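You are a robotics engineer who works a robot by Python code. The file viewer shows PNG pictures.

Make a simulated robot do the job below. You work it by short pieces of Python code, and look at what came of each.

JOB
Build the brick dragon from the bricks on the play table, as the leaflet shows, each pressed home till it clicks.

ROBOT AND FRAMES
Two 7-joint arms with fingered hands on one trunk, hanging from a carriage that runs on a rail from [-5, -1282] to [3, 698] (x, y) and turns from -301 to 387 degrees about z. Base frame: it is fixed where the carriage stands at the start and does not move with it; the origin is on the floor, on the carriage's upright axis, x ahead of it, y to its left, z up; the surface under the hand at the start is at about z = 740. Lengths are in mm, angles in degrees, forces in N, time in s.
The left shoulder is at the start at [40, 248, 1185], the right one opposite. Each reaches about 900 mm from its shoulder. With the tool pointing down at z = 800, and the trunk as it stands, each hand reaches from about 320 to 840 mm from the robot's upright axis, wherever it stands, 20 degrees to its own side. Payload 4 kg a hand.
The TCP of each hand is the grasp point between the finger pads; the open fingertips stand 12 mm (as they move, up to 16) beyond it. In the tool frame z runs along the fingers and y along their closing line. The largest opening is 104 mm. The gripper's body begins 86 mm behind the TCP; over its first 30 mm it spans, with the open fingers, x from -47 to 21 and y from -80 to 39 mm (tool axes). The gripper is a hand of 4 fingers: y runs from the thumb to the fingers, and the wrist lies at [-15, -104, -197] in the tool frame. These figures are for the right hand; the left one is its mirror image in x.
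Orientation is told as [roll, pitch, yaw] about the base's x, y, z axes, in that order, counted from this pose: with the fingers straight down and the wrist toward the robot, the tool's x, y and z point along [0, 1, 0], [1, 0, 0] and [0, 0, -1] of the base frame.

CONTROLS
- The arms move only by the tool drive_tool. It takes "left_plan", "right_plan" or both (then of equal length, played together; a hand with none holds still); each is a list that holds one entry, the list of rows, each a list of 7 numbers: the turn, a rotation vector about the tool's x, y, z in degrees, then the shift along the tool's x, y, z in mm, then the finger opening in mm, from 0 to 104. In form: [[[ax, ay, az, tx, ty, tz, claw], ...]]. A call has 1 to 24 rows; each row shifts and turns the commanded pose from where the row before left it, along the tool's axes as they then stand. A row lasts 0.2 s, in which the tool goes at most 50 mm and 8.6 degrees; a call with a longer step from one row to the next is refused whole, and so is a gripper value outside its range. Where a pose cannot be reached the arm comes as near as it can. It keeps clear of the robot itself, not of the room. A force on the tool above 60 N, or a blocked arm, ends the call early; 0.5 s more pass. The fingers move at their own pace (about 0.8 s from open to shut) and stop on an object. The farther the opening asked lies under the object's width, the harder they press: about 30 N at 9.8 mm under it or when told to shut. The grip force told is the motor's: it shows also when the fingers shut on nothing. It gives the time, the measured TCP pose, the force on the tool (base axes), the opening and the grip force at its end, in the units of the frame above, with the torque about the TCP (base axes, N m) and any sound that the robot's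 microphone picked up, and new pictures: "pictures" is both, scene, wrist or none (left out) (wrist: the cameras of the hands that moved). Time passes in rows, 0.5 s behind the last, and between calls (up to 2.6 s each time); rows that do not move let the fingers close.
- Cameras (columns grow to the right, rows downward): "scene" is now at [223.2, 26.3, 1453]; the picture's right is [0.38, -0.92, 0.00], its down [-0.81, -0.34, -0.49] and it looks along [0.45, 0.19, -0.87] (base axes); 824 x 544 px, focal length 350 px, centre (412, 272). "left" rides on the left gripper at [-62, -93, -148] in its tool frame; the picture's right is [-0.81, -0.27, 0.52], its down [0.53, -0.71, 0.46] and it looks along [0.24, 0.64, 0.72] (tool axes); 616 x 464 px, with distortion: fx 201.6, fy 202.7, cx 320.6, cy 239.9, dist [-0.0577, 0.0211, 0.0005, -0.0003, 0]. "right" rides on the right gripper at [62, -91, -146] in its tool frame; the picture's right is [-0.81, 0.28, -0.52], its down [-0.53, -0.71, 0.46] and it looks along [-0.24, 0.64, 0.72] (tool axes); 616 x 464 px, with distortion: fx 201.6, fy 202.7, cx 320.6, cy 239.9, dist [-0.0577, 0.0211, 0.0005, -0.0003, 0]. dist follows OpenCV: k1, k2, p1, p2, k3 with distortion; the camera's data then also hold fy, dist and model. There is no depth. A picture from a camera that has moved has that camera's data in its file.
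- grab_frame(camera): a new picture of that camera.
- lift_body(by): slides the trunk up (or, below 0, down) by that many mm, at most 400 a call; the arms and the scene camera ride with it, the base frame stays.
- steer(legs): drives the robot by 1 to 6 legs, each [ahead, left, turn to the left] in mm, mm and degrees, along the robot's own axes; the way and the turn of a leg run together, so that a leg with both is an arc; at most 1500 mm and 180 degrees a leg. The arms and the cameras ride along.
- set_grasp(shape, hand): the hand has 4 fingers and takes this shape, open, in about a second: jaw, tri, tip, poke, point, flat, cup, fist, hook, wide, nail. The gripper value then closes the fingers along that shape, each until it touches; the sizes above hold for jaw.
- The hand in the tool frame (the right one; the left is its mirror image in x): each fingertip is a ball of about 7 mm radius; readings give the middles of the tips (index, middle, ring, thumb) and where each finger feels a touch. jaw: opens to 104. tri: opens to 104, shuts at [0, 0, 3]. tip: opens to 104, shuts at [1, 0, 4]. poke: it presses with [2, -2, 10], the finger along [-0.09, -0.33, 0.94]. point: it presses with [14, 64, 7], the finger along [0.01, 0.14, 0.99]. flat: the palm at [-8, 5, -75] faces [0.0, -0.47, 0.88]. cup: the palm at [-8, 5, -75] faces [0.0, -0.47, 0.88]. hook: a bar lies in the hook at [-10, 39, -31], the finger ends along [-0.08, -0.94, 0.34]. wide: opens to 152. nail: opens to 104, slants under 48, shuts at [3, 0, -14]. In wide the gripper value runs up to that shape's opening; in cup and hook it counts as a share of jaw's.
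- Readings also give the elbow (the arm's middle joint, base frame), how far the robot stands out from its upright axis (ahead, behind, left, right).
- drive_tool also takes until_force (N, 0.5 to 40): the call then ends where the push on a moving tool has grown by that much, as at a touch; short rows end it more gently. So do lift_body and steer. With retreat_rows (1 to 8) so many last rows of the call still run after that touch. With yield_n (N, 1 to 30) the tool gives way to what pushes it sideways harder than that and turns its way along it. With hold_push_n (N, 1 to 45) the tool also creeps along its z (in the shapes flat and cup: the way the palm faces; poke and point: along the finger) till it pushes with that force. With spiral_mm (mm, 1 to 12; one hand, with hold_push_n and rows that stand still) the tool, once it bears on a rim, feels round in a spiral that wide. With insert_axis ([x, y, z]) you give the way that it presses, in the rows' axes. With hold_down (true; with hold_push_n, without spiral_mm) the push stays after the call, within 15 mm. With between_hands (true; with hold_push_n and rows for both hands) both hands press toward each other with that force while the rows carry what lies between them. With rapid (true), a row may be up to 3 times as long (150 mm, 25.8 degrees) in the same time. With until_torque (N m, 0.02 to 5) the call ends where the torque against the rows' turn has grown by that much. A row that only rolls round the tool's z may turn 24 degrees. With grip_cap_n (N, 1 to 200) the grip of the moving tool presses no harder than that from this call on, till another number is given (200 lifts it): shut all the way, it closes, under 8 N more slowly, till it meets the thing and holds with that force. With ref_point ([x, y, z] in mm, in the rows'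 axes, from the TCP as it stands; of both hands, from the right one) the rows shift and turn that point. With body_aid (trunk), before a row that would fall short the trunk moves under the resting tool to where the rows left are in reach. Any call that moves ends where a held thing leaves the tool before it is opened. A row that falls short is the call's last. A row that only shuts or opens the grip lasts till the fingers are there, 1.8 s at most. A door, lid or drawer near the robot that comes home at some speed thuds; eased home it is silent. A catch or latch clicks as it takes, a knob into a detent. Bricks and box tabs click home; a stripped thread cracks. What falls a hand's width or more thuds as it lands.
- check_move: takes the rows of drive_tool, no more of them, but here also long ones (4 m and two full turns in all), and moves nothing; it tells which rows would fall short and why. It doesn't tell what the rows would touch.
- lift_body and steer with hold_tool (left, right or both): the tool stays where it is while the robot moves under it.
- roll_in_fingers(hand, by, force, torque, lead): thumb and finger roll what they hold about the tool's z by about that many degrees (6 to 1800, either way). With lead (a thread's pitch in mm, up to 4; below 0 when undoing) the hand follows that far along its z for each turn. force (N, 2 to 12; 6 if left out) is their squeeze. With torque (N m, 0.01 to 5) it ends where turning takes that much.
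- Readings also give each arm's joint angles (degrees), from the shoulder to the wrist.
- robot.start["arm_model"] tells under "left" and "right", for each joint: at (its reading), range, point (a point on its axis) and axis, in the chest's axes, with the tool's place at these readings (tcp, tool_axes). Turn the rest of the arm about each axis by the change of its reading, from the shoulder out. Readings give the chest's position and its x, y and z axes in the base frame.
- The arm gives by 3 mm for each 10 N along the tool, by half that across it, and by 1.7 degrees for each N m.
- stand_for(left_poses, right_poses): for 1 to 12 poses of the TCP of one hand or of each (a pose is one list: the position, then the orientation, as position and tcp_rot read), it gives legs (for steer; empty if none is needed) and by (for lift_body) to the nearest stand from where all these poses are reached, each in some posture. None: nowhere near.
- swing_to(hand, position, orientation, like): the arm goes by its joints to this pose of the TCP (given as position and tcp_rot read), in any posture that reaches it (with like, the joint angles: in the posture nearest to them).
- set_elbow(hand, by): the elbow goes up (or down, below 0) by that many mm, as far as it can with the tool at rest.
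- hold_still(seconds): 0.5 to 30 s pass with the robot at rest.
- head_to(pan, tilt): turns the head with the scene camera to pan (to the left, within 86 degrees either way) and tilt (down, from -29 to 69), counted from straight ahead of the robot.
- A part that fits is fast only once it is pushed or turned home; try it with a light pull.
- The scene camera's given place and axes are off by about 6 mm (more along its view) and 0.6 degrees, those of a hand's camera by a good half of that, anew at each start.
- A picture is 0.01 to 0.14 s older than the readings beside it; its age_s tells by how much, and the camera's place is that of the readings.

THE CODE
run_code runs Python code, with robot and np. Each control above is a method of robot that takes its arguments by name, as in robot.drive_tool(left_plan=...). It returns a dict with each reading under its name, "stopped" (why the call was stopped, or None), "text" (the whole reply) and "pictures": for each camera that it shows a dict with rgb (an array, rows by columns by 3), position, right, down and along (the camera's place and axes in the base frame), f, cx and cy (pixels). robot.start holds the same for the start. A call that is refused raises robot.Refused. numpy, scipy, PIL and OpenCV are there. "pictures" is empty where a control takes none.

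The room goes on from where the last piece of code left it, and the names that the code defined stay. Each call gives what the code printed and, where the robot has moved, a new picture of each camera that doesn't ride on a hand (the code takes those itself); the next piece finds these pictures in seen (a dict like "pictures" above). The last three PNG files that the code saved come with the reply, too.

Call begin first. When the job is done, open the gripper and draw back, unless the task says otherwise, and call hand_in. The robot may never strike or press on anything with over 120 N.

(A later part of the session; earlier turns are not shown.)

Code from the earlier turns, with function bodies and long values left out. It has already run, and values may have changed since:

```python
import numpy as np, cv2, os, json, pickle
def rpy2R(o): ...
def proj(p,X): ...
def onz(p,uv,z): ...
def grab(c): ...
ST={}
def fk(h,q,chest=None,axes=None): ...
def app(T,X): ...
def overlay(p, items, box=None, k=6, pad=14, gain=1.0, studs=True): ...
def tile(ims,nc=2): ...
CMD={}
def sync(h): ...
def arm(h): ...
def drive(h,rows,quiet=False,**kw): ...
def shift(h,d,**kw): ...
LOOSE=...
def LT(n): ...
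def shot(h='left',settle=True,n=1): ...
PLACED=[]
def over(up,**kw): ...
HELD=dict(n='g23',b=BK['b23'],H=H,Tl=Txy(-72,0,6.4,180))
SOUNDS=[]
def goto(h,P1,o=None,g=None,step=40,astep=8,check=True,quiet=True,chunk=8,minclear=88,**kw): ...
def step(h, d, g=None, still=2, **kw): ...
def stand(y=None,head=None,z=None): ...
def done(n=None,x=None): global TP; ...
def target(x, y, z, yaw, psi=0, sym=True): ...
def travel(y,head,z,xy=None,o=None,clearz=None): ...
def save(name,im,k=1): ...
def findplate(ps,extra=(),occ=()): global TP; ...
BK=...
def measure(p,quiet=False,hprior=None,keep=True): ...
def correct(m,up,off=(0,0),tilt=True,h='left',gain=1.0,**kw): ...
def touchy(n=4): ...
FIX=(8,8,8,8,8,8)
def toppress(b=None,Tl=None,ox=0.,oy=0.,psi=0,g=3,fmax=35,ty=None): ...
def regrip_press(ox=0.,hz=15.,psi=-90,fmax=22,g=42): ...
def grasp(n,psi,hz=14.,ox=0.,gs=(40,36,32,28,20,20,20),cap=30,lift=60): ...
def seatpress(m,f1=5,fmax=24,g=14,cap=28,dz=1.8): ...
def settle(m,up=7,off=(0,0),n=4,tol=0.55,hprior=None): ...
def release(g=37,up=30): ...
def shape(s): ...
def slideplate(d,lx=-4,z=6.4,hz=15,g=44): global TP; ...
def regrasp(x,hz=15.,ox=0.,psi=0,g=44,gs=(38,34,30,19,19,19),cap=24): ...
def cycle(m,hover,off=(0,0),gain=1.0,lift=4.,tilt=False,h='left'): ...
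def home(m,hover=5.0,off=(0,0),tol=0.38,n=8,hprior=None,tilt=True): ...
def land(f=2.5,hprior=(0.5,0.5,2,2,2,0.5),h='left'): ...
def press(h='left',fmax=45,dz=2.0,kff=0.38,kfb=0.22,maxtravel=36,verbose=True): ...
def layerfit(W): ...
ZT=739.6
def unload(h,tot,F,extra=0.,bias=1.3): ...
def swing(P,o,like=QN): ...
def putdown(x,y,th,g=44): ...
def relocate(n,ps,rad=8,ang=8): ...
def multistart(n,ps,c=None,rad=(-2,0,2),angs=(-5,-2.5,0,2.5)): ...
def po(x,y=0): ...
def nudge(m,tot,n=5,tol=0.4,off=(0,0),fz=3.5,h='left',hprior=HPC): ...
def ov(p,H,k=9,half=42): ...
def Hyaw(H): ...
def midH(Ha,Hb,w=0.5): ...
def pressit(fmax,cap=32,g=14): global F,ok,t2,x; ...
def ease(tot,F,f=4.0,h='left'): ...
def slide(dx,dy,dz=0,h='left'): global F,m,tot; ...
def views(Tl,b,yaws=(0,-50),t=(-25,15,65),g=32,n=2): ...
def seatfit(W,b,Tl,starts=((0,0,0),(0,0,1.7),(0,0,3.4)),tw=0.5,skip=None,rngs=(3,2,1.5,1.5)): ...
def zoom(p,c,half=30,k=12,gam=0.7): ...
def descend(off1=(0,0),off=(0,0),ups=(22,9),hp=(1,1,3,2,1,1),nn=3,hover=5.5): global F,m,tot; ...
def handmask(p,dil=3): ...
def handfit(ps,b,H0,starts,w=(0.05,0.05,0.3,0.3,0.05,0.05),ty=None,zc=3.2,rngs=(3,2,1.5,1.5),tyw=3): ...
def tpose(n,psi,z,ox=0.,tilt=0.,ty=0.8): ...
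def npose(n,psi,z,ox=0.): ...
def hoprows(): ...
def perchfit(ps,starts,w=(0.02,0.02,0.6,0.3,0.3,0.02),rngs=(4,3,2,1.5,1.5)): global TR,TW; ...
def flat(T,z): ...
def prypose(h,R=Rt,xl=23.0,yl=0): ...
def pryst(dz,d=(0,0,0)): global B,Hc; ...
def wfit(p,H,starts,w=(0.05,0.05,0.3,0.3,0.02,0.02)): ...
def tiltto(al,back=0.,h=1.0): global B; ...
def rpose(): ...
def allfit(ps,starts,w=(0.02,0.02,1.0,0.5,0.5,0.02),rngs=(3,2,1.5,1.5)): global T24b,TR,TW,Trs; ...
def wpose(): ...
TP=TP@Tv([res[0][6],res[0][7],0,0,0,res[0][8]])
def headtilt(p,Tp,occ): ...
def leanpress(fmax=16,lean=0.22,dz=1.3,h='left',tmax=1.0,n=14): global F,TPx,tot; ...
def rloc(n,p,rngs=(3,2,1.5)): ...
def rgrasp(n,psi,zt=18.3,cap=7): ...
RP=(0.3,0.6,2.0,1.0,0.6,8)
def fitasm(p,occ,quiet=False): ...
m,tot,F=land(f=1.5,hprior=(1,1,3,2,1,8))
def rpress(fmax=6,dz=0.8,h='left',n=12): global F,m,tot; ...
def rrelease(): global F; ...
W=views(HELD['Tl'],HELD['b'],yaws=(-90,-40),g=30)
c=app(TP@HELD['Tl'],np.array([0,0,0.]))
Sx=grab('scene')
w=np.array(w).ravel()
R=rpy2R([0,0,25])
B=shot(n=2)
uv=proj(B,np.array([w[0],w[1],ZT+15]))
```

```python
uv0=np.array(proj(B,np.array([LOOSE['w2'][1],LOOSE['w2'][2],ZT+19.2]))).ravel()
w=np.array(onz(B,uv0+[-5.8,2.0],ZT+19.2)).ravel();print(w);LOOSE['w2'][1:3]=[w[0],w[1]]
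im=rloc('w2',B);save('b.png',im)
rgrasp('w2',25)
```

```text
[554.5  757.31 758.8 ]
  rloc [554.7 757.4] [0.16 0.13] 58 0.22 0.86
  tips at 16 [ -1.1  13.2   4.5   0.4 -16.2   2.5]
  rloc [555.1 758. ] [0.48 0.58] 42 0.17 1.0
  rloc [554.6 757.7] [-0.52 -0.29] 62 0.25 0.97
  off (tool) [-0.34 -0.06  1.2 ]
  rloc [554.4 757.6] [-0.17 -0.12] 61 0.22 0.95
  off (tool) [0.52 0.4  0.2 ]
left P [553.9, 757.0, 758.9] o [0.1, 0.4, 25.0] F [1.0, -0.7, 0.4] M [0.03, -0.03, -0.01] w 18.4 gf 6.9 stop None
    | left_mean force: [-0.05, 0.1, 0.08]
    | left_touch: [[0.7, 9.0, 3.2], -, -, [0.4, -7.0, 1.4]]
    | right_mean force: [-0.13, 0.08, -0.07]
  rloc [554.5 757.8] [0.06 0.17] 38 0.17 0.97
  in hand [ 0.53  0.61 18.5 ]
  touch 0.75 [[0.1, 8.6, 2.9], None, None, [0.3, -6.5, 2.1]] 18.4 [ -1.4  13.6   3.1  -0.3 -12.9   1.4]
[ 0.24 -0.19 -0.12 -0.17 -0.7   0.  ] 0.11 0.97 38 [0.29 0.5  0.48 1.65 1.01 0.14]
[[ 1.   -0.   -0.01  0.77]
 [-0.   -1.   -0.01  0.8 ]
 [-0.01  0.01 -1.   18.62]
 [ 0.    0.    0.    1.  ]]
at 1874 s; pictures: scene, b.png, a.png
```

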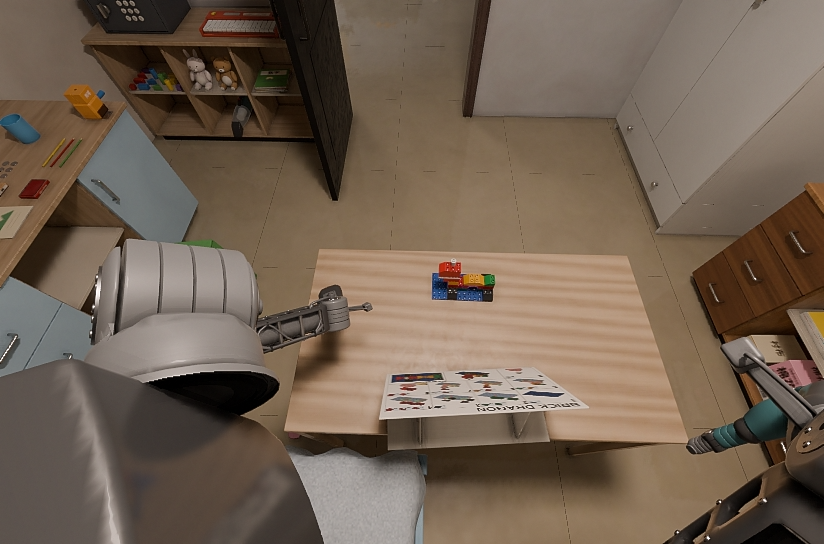

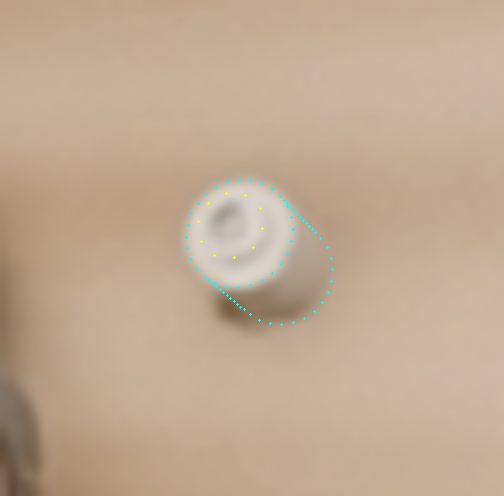

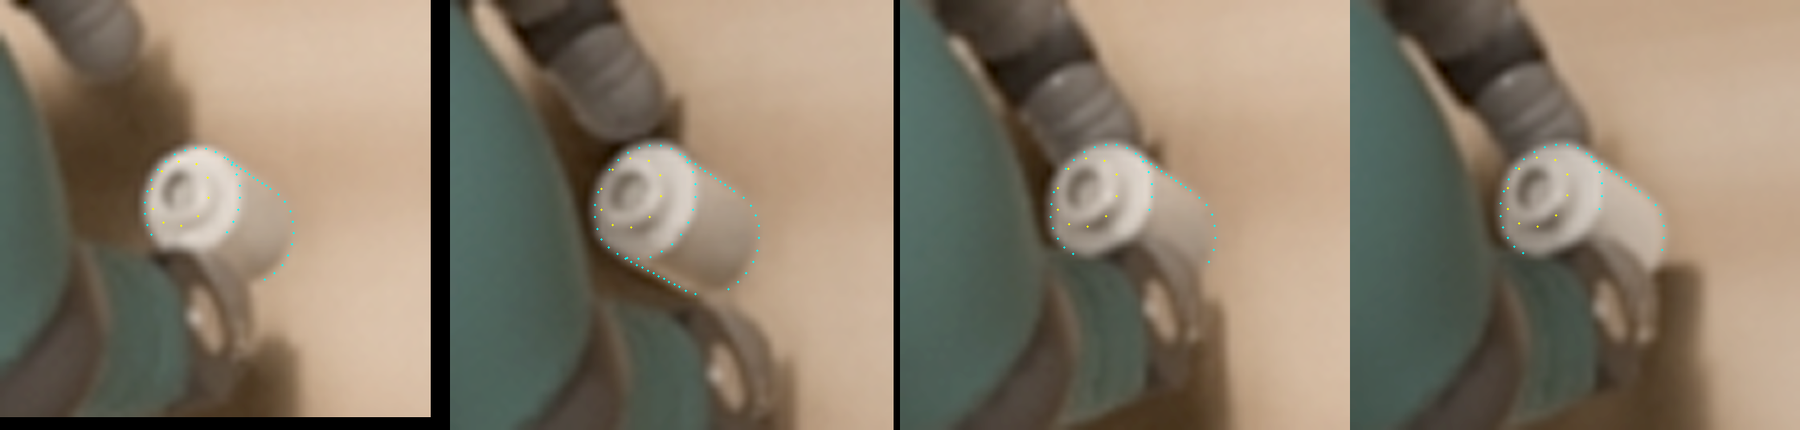

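```python
goto('left',[565,740,985],step=25)
goto('left',[620,650,985],[0,0,-30],step=25);arm('left')
stand(485,-70,1490);arm('left')
goto('left',[650,440,975],[0,0,-91],step=25);arm('left')
target(40,8,128,-90,psi=-91,sym=False)
over(48); arm('left')
p=shot(n=3)
findplate([p],occ=[(HELD['b'],p['T']@HELD['H'])])
m=measure(p,hprior=RP)
save('a.png',m['im'])
print(np.round(m['H'],3),touchy(3),ST['left_touch'],po(0,2.5))
```

```text
q [-55.1, 31.7, 30.5, 115.5, 18.8, -42.7, 43.7] elbow [ 348.  988. 1305.] leaflet 337 span 413
stand [4.2, 477.6, -68.6] 1488.6 leaflet 329
  q [-55.1, 31.4, 30.7, 115.8, 18.9, -43.0, 43.6] elbow [ 342.  794. 1313.] leaflet 328 span 412
  q [-51.0, 51.7, 27.6, 88.7, 104.3, -40.1, -68.6] elbow [ 445.  753. 1348.] leaflet 345 span 527
hand at seat [ -0.61   0.56 -91.34]
  q [-40.7, 51.3, 18.6, 80.5, 103.9, -40.3, -72.4] elbow [ 450.  728. 1322.] leaflet 329 span 556
plate moved [0.24 0.54 0.22] now [661.66 389.73  88.89] 0.39 0.61
in hand change [-0.22  0.03 -0.04  0.02  0.15 -0.  ] 33 0.21 0.88
  head vs whole [ 0.61  0.26  0.07  0.14 -0.03  0.15] 379 0.69 0.44
brick from its seat (own axes) [ 0.89 -2.68 48.17  0.11 -0.31 -0.48] tips x [-1.4 -0.4]
[[ 1.   -0.   -0.01  0.56]
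 [-0.   -1.   -0.01  0.77]
 [-0.01  0.01 -1.   18.66]
 [ 0.    0.    0.    1.  ]] 0.5333333333333333 [[-1.2, 8.6, 3.0], None, None, [-1.1, -6.6, 1.4]] (np.float64(-2.5), np.float64(5.551115123125783e-16))
at 1886 s; pictures: scene, a.png
```

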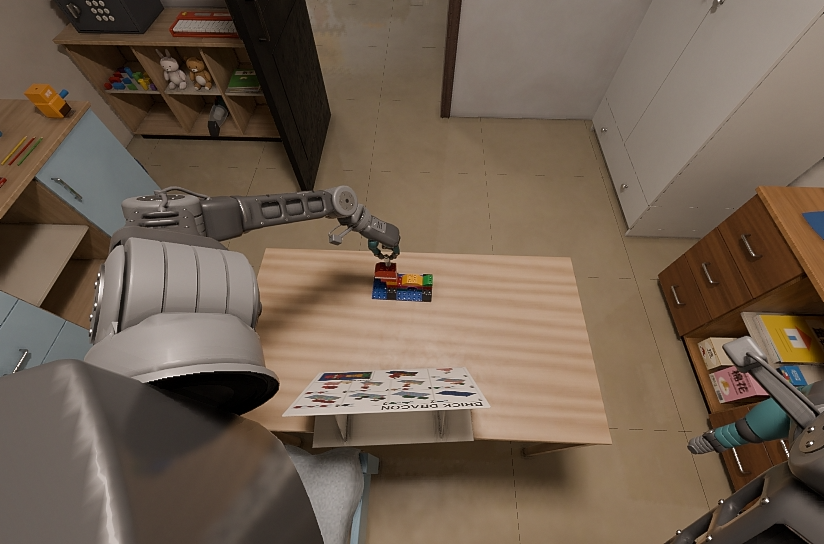

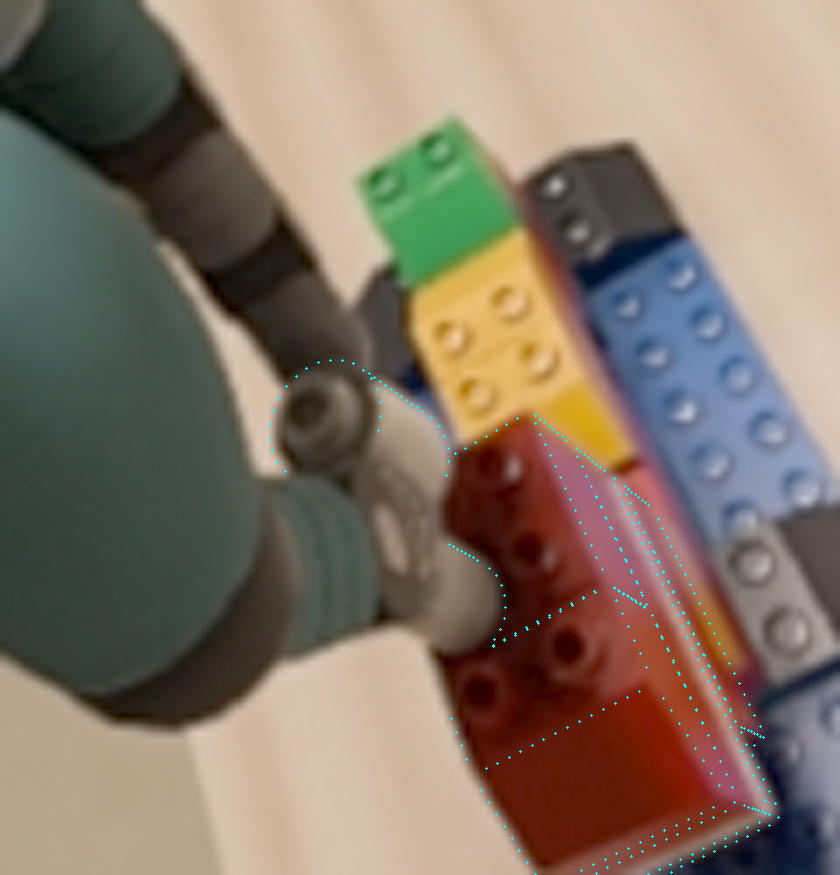

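```python
HELD['H']=midH(HELD['H'],m['H'],0.7)
m=measure(p,hprior=FIX,quiet=True)
correct(m,30,off=(-3,0),tilt=True); m=measure(shot(),hprior=FIX,quiet=True)
if m['e'][0]>-1.8: correct(m,29,off=(-3,0),tilt=False,gain=0.7); m=measure(shot(),hprior=FIX,quiet=True)
correct(m,10,off=(-2.5,0),step=4,tilt=False,gain=0.6); p=shot(n=3);m=measure(p,hprior=FIX)
m1=measure(p,hprior=RP)
save('a.png',tile([m1['im'],ov(p,m1['H'],k=14,half=28)]))
```

```text
brick from its seat (own axes) [ 0.94 -2.69 48.18  0.1  -0.35 -0.48] tips x [-1.4 -0.4]
brick from its seat (own axes) [-4.23  2.07 31.31  0.01  0.26  0.18] tips x [-1.4 -0.4]
in hand change [-0. -0. -0.  0.  0. -0.] 33 0.21 0.73
  head vs whole [-0.07 -0.14 -0.14 -0.03 -0.01  0.05] 321 0.25 0.84
brick from its seat (own axes) [-3.56  0.98  8.95 -0.13  0.22  0.25] tips x [-1.4 -0.4]
in hand change [-0.02 -0.02 -0.01  0.07  0.15 -0.  ] 33 0.2 0.73
  head vs whole [-0.07 -0.14 -0.14 -0.03 -0.01  0.05] 321 0.25 0.84
brick from its seat (own axes) [-3.58  0.97  8.94 -0.06  0.36  0.25] tips x [-1.4 -0.4]
at 1889 s; pictures: scene, a.png
```

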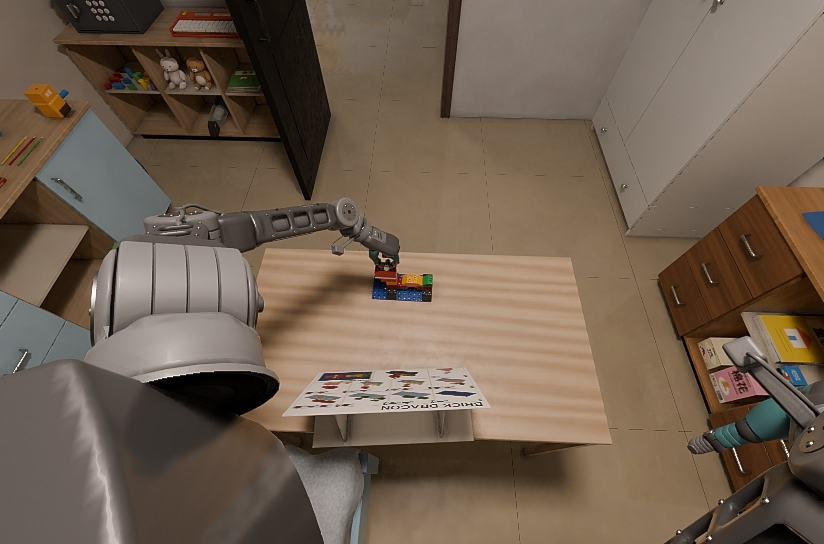

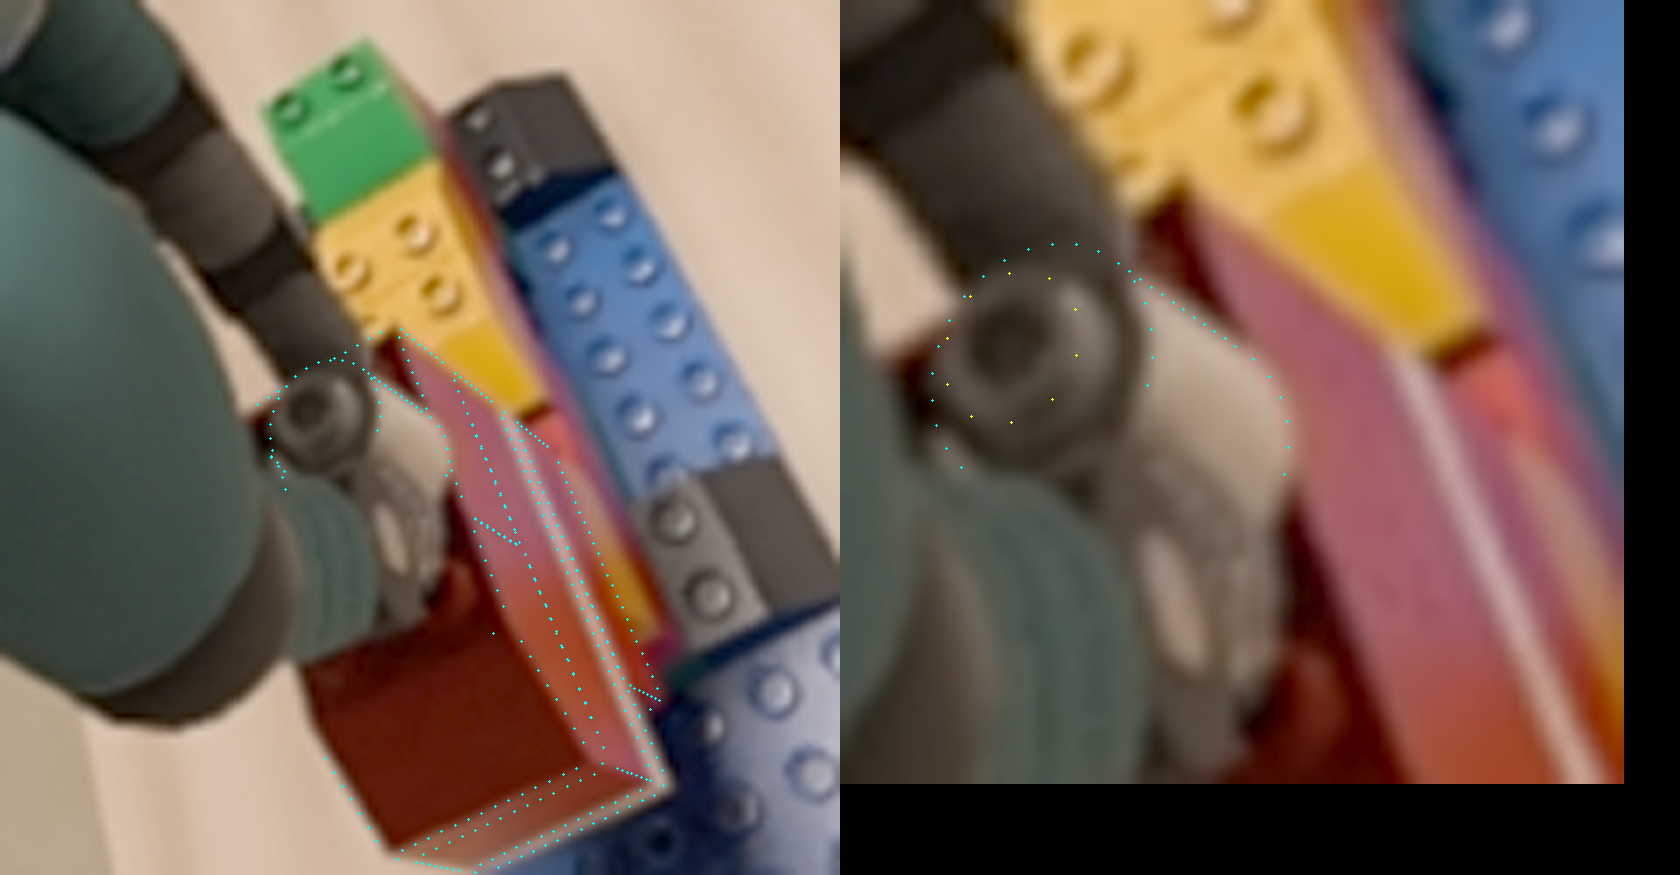

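```python
import inspect
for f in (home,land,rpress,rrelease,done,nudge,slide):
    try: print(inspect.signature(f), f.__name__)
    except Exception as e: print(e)
print(m['e'])
m=home(m,hover=5.5,off=(-0.6,0),n=6,tol=0.5,tilt=False)
print(m['e'])
```

```text
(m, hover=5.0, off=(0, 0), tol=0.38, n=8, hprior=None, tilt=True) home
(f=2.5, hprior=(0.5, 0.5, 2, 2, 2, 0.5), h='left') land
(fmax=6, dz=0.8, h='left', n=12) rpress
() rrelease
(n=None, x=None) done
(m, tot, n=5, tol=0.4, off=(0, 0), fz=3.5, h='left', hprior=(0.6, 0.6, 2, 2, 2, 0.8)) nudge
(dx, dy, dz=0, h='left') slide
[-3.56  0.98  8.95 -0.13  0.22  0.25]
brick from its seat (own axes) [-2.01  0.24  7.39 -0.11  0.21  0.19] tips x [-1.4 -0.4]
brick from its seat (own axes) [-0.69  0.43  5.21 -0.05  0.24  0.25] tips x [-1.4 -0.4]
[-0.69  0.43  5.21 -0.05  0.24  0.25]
at 1893 s; pictures: scene
```

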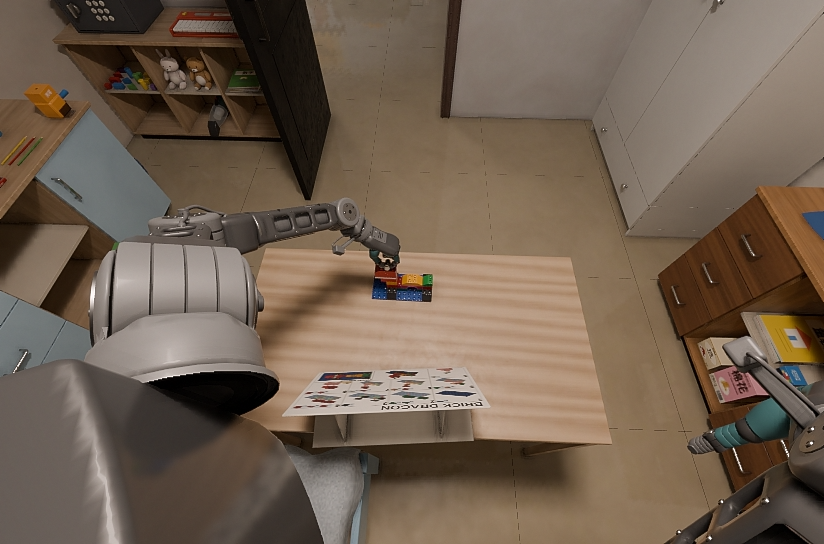

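```python
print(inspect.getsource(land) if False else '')
m,tot,F=land(f=1.5,hprior=(1,1,3,2,1,8))
print(m['e'],tot,F)
print(m.keys())
```

```text
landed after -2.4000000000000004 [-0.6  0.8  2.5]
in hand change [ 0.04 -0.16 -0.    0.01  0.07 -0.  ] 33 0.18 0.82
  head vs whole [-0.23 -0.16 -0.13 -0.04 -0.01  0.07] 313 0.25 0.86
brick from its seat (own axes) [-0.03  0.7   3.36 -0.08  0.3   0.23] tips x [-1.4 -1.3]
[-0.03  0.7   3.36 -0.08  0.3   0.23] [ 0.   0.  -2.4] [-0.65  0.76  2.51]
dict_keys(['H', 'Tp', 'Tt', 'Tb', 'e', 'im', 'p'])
at 1896 s; pictures: scene, b.png
```

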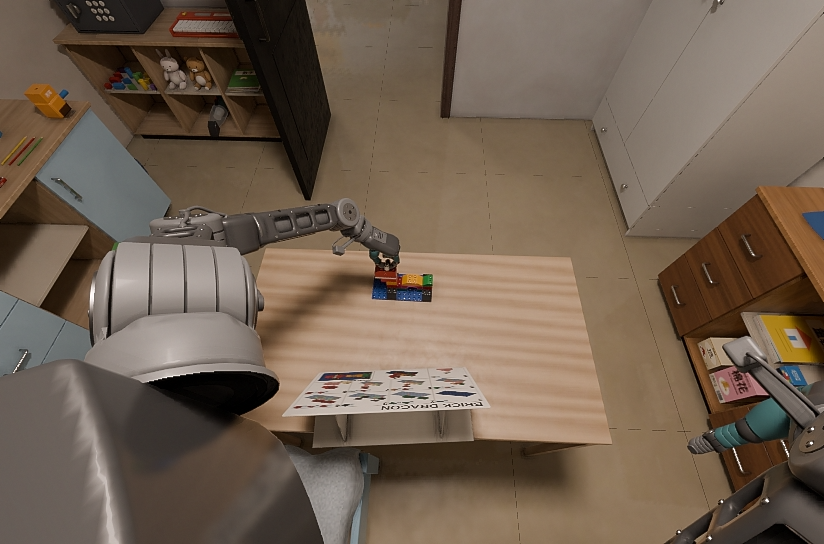

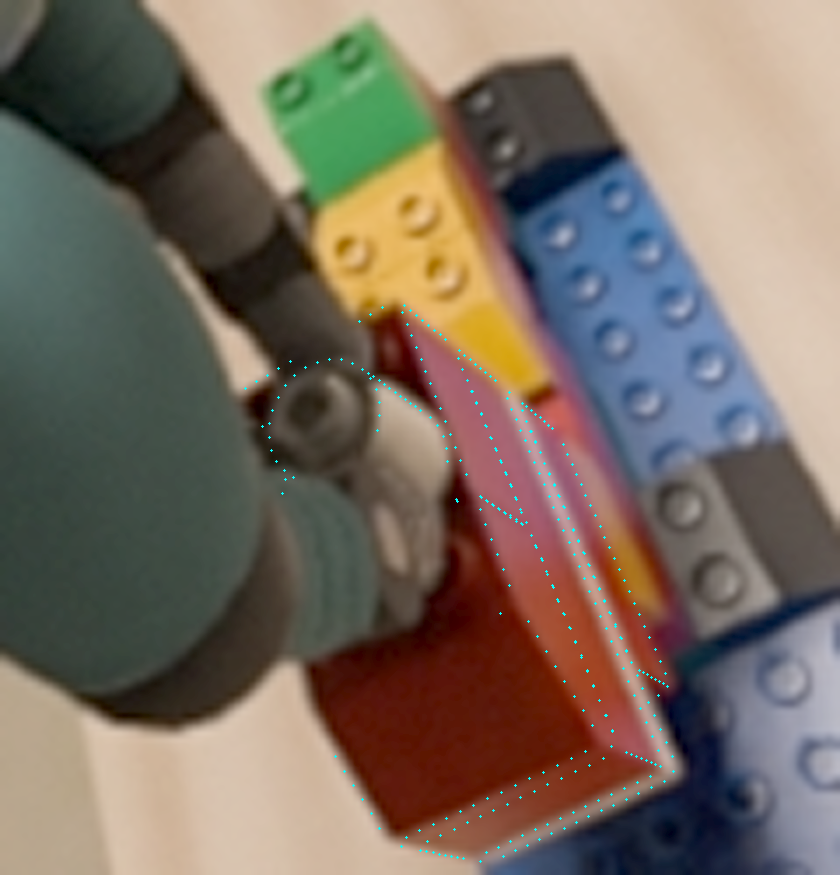

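```python
drive('left',[[0,0,0,0,0,0,2]]*2,grip_cap_n=12,quiet=True)
ok=rpress(6)
print(ok)
```

```text
F own [0.4 0.4 2.1] sunk -0.1 brick from its seat (own axes) [-0.12  0.98  3.19 -0.07  0.05  0.26] tips x [-1.2  0.4]
  F own [0.5 0.4 4.5] sunk 0.2 brick from its seat (own axes) [-0.05  0.84  2.85 -0.07 -0.3   0.27] tips x [-1.2  0.4]
  F own [-0.1  1.1  6.6] sunk 0.4 brick from its seat (own axes) [-0.09  0.97  2.63 -0.17 -0.29  0.22] tips x [-1.2  0.4]
[] [[-0.6, 7.6, 3.5], None, None, [-0.9, -8.8, 1.6]]
False
at 1900 s; pictures: scene, a.png
```

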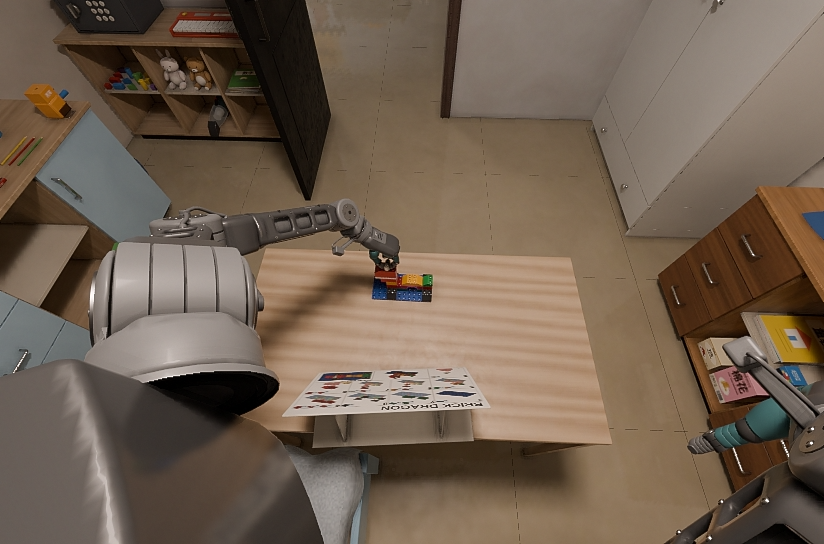

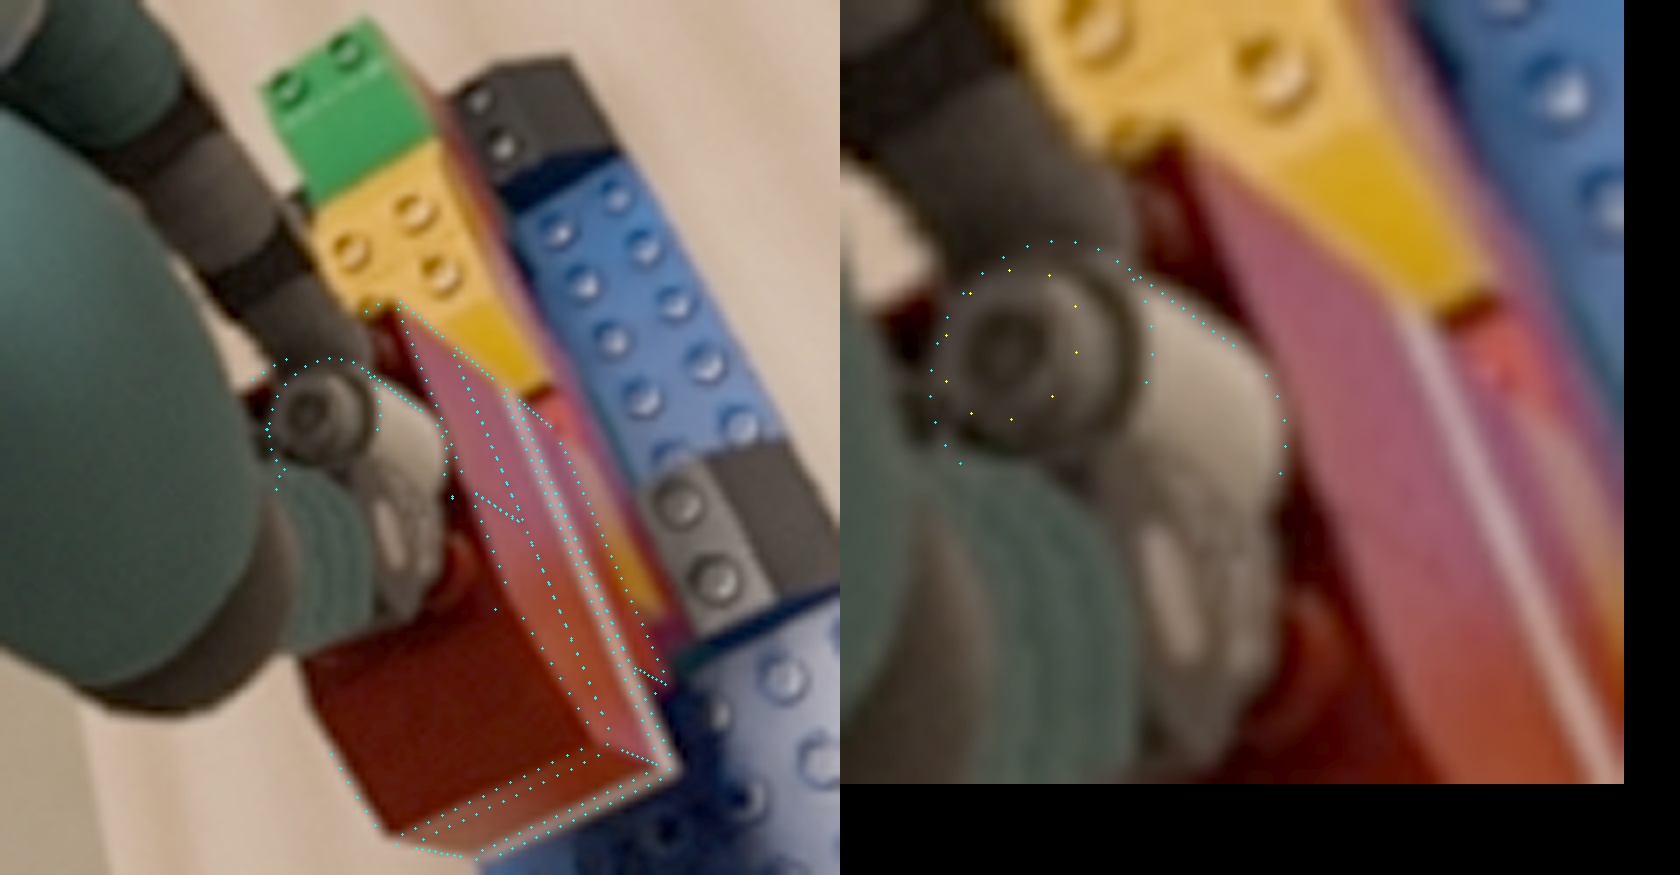

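```python
import dis
dis.dis(slide)
print(m['e'])
```

```text
  1           RESUME                   0

  3           LOAD_GLOBAL              0 (m)
              LOAD_CONST               1 ('Tt')
              BINARY_SUBSCR
              LOAD_CONST               0 (None)
              LOAD_CONST               2 (3)
              BUILD_SLICE              2
              LOAD_CONST               0 (None)
              LOAD_CONST               2 (3)
              BUILD_SLICE              2
              BUILD_TUPLE              2
              BINARY_SUBSCR
              LOAD_GLOBAL              2 (np)
              LOAD_ATTR                5 (array + NULL|self)
              LOAD_FAST_LOAD_FAST      1 (dx, dy)
              LOAD_CONST               3 (0.0)
              BUILD_LIST               3
              CALL                     1
              BINARY_OP                4 (@)
              LOAD_CONST               4 (0)
              LOAD_CONST               4 (0)
              LOAD_FAST                2 (dz)
              BUILD_LIST               3
              BINARY_OP                0 (+)
              STORE_FAST               4 (d)

  4           LOAD_GLOBAL              7 (step + NULL)
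              LOAD_FAST_LOAD_FAST     52 (h, d)
              CALL                     2
              UNPACK_SEQUENCE          2
              STORE_GLOBAL             4 (F)
              STORE_FAST               5 (r)
              LOAD_GLOBAL             10 (tot)
              LOAD_FAST                4 (d)
              BINARY_OP                0 (+)
              STORE_GLOBAL             5 (tot)

  5           LOAD_GLOBAL             13 (measure + NULL)
              LOAD_GLOBAL             15 (shot + NULL)
              CALL                     0
              LOAD_CONST               5 ((1, 1, 1, 2, 2, 1))
              LOAD_CONST               6 (True)
              LOAD_CONST               7 (('hprior', 'quiet'))
              CALL_KW                  3
              STORE_GLOBAL             0 (m)

  6           LOAD_GLOBAL             17 (print + NULL)
              LOAD_CONST               8 ('    F own')
              LOAD_GLOBAL              0 (m)
              LOAD_CONST               1 ('Tt')
              BINARY_SUBSCR
              LOAD_CONST               0 (None)
              LOAD_CONST               2 (3)
              BUILD_SLICE              2
              LOAD_CONST               0 (None)
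              LOAD_CONST               2 (3)
              BUILD_SLICE              2
              BUILD_TUPLE              2
              BINARY_SUBSCR
              LOAD_ATTR               18 (T)
              LOAD_GLOBAL              8 (F)
              BINARY_OP                4 (@)
              LOAD_ATTR               21 (round + NULL|self)
              LOAD_CONST               9 (1)
              CALL                     1
              LOAD_CONST              10 ('z')
              LOAD_FAST_LOAD_FAST     83 (r, h)
              LOAD_CONST              11 ('_position')
              BINARY_OP                0 (+)
              BINARY_SUBSCR
              LOAD_CONST              12 (2)
              BINARY_SUBSCR
              LOAD_CONST              13 ('plate')
              LOAD_GLOBAL             23 (vT + NULL)
              LOAD_GLOBAL             25 (inv + NULL)
              LOAD_GLOBAL             26 (TP)
              CALL                     1
              LOAD_GLOBAL              0 (m)
              LOAD_CONST              14 ('Tp')
              BINARY_SUBSCR
              BINARY_OP                4 (@)
              CALL                     1
              BUILD_LIST               0
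              LOAD_CONST              15 ((0, 1, 5))
              LIST_EXTEND              1
              BINARY_SUBSCR
              CALL                     6
              POP_TOP
              RETURN_CONST             0 (None)
[-0.09  0.97  2.63 -0.17 -0.29  0.22]
at 1900 s; pictures: none, as the robot has not moved
```

```python
slide(0,-0.4,0.9)
slide(0,-0.5,0.3)
save('a.png',tile([m['im'],ov(m['p'],m['H'],k=14,half=28)]))
```

```text
brick from its seat (own axes) [-0.08  0.92  2.8  -0.15  0.18  0.21] tips x [-1.2  0.4]
    F own [-0.1  0.9  5.1] z 888.3 plate [-1.43 -0.34 -0.13]
brick from its seat (own axes) [-0.19  0.35  2.9  -0.01  0.2   0.28] tips x [-1.2 -0.7]
    F own [0.7 1.3 3.3] z 888.6 plate [-2.39 -0.48 -0.13]
at 1903 s; pictures: scene, a.png
```

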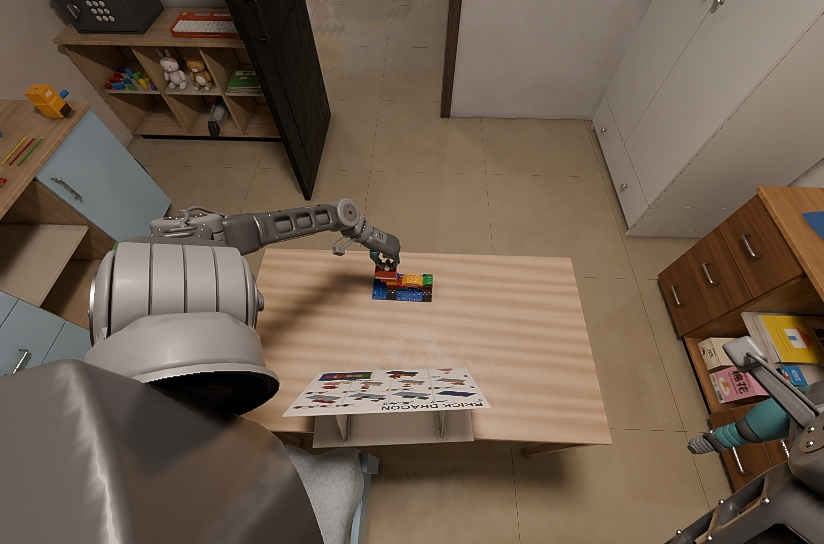

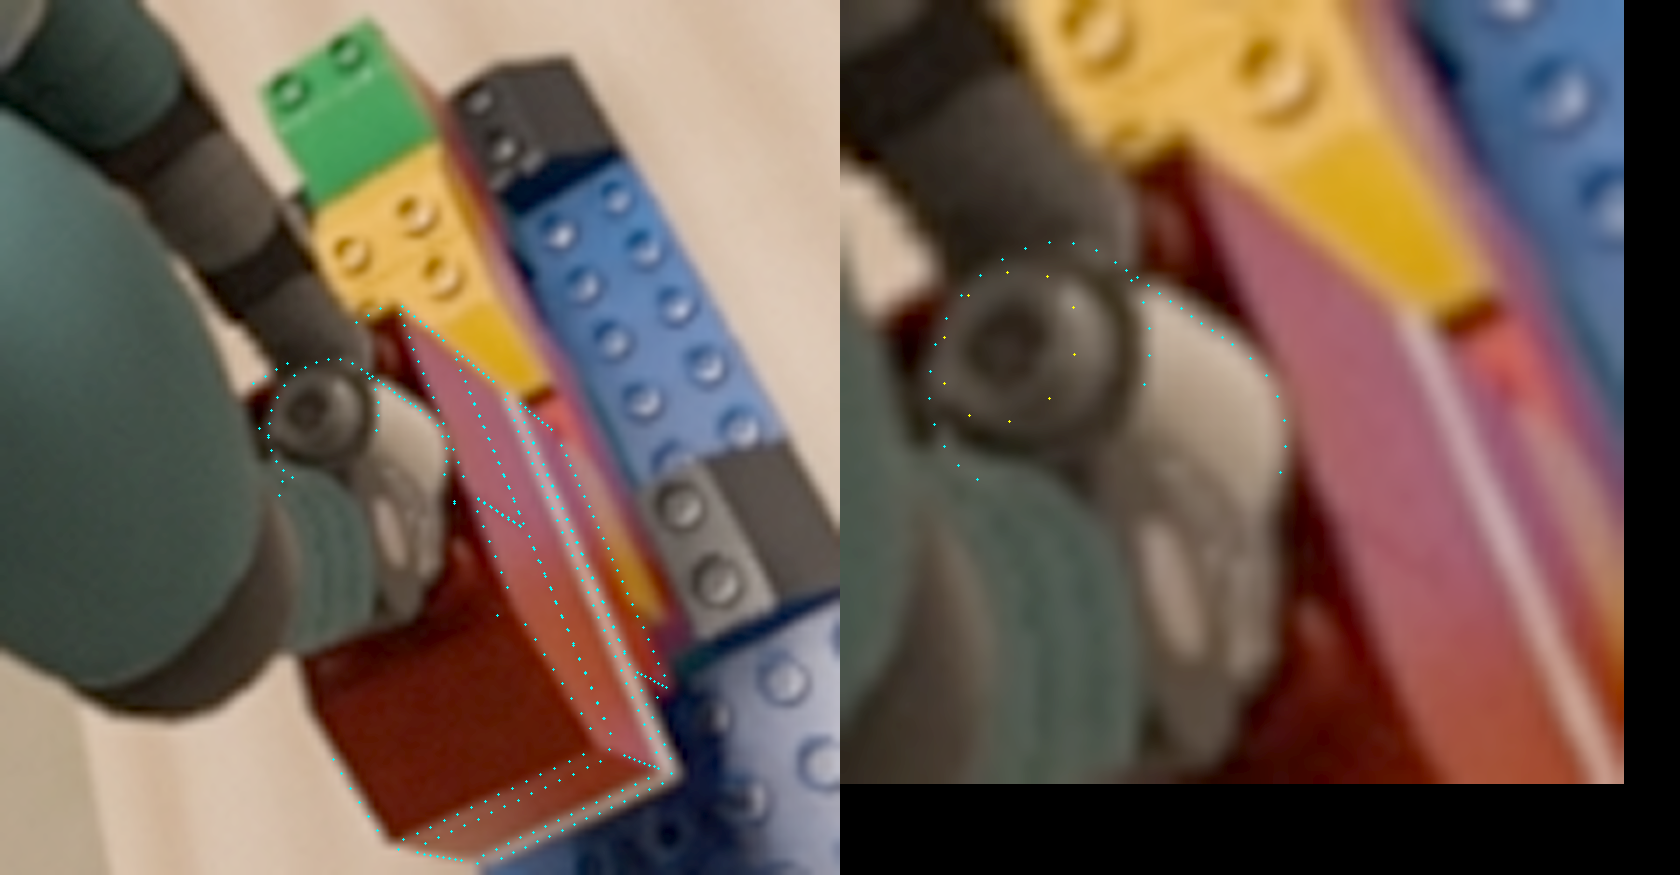

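```python
ok=rpress(7)
print(ok)
```

```text
F own [-1.3  0.7  5.5] sunk 0.3 brick from its seat (own axes) [-0.09  0.24  2.68 -0.07  0.22  0.2 ] tips x [-1.2 -1.1]
  F own [0.8 0.9 4.4] sunk 0.2 brick from its seat (own axes) [-0.32  0.41  2.82 -0.06  0.06  0.33] tips x [-1.2 -1.1]
  F own [0.7 1.  5.7] sunk -0.5 brick from its seat (own axes) [-0.42  0.46  2.84 -0.1  -0.14  0.34] tips x [-1.2 -1.1]
  F own [0.1 0.8 7.8] sunk -0.1 brick from its seat (own axes) [-0.52  0.55  2.37 -0.23 -0.01  0.26] tips x [-1.2 -1.4]
[] [[-1.0, 8.1, 2.8], None, None, [-0.3, -6.0, 1.7]]
False
at 1907 s; pictures: scene, a.png
```

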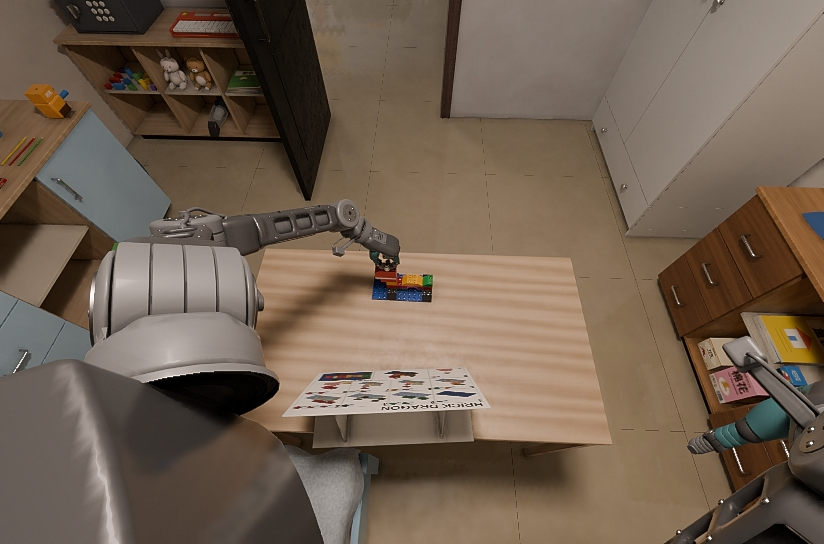

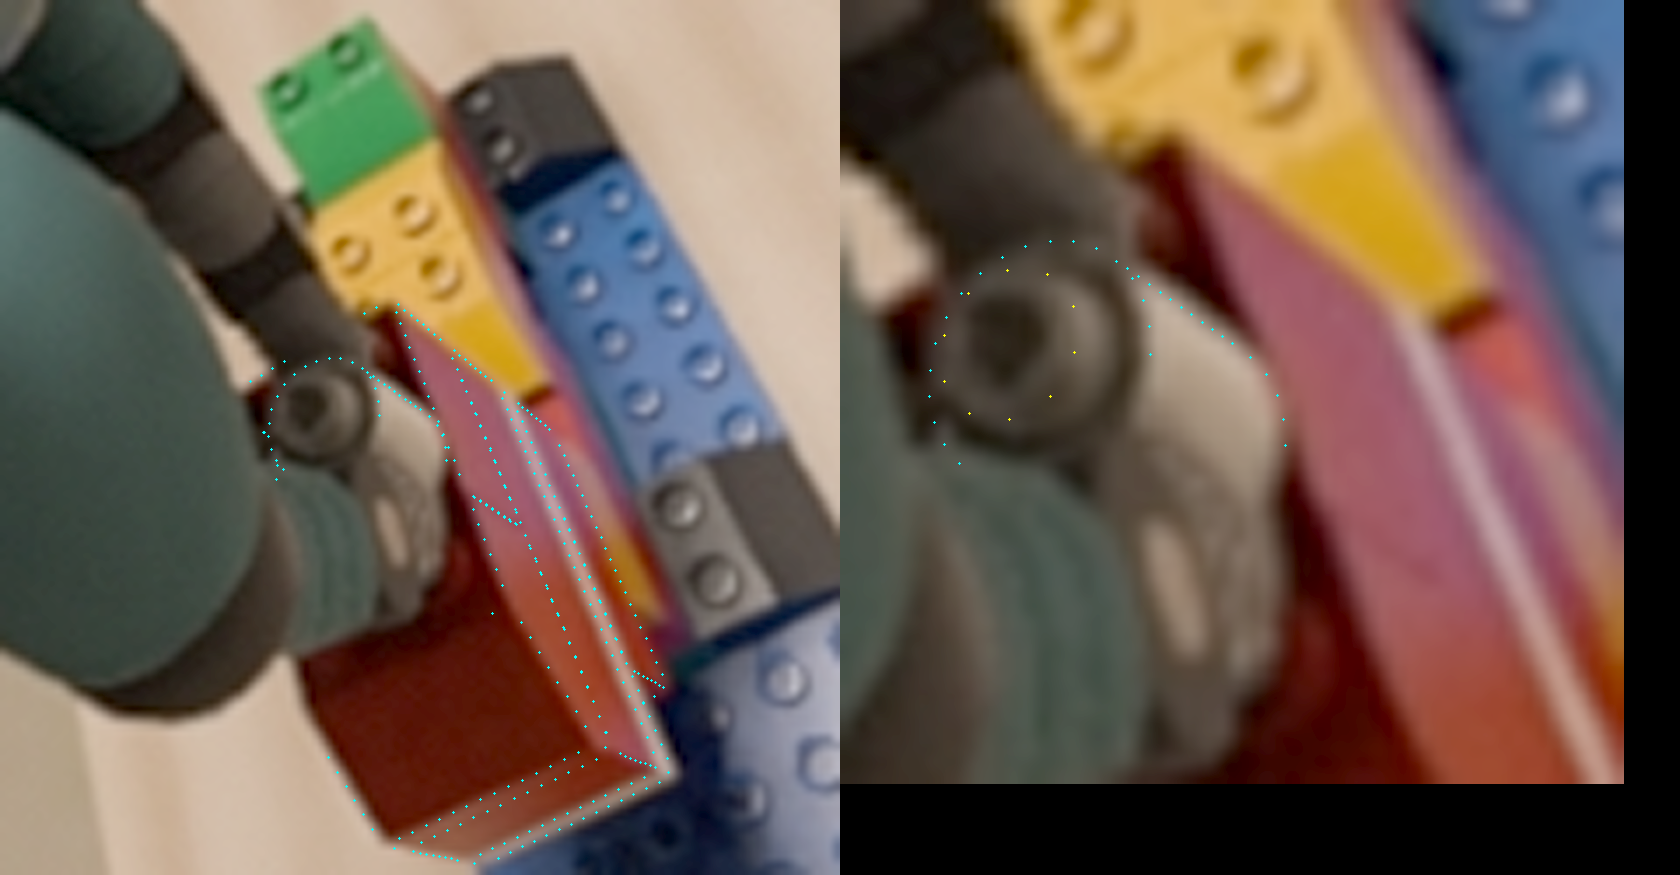

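```python
for i in range(5):
    slide(0,0,0.9)
save('a.png',tile([m['im'],ov(m['p'],m['H'],k=14,half=28)]))
print(SOUNDS[-6:])
```

```text
brick from its seat (own axes) [-0.99  0.66  2.9  -0.12  0.03  0.34] tips x [-1.2 -1.4]
    F own [0.5 1.1 5.4] z 889.2 plate [-1.2  -0.33 -0.2 ]
brick from its seat (own axes) [-0.85  0.82  2.92 -0.18  0.1   0.3 ] tips x [-0.8 -1.4]
    F own [ 0.7 -0.2  4. ] z 889.2 plate [-1.27 -0.26 -0.17]
brick from its seat (own axes) [-2.65  0.74  2.94 -0.14  0.18  0.28] tips x [-0.8 -1.4]
    F own [-0.  -0.3  1.1] z 888.8 plate [-1.22 -0.16 -0.2 ]
brick from its seat (own axes) [-2.39  0.76  3.39 -0.09  0.24  0.21] tips x [-0.8 -0.4]
    F own [0.2 0.1 1.1] z 889.0 plate [-1.31 -0.29 -0.13]
brick from its seat (own axes) [-1.3   1.9   3.53 -0.09  0.2   0.24] tips x [-0.8 -0.4]
    F own [0.1 0.  0.7] z 888.4 plate [-1.44  0.2  -0.14]
[(1174.9, 'heard: click'), (1579.6, 'heard: click'), (1660.4, 'heard: click'), (1722.4, 'heard: click'), (1782.9, 'heard: click'), (1843.4, 'heard: click')]
at 1913 s; pictures: scene, a.png
```

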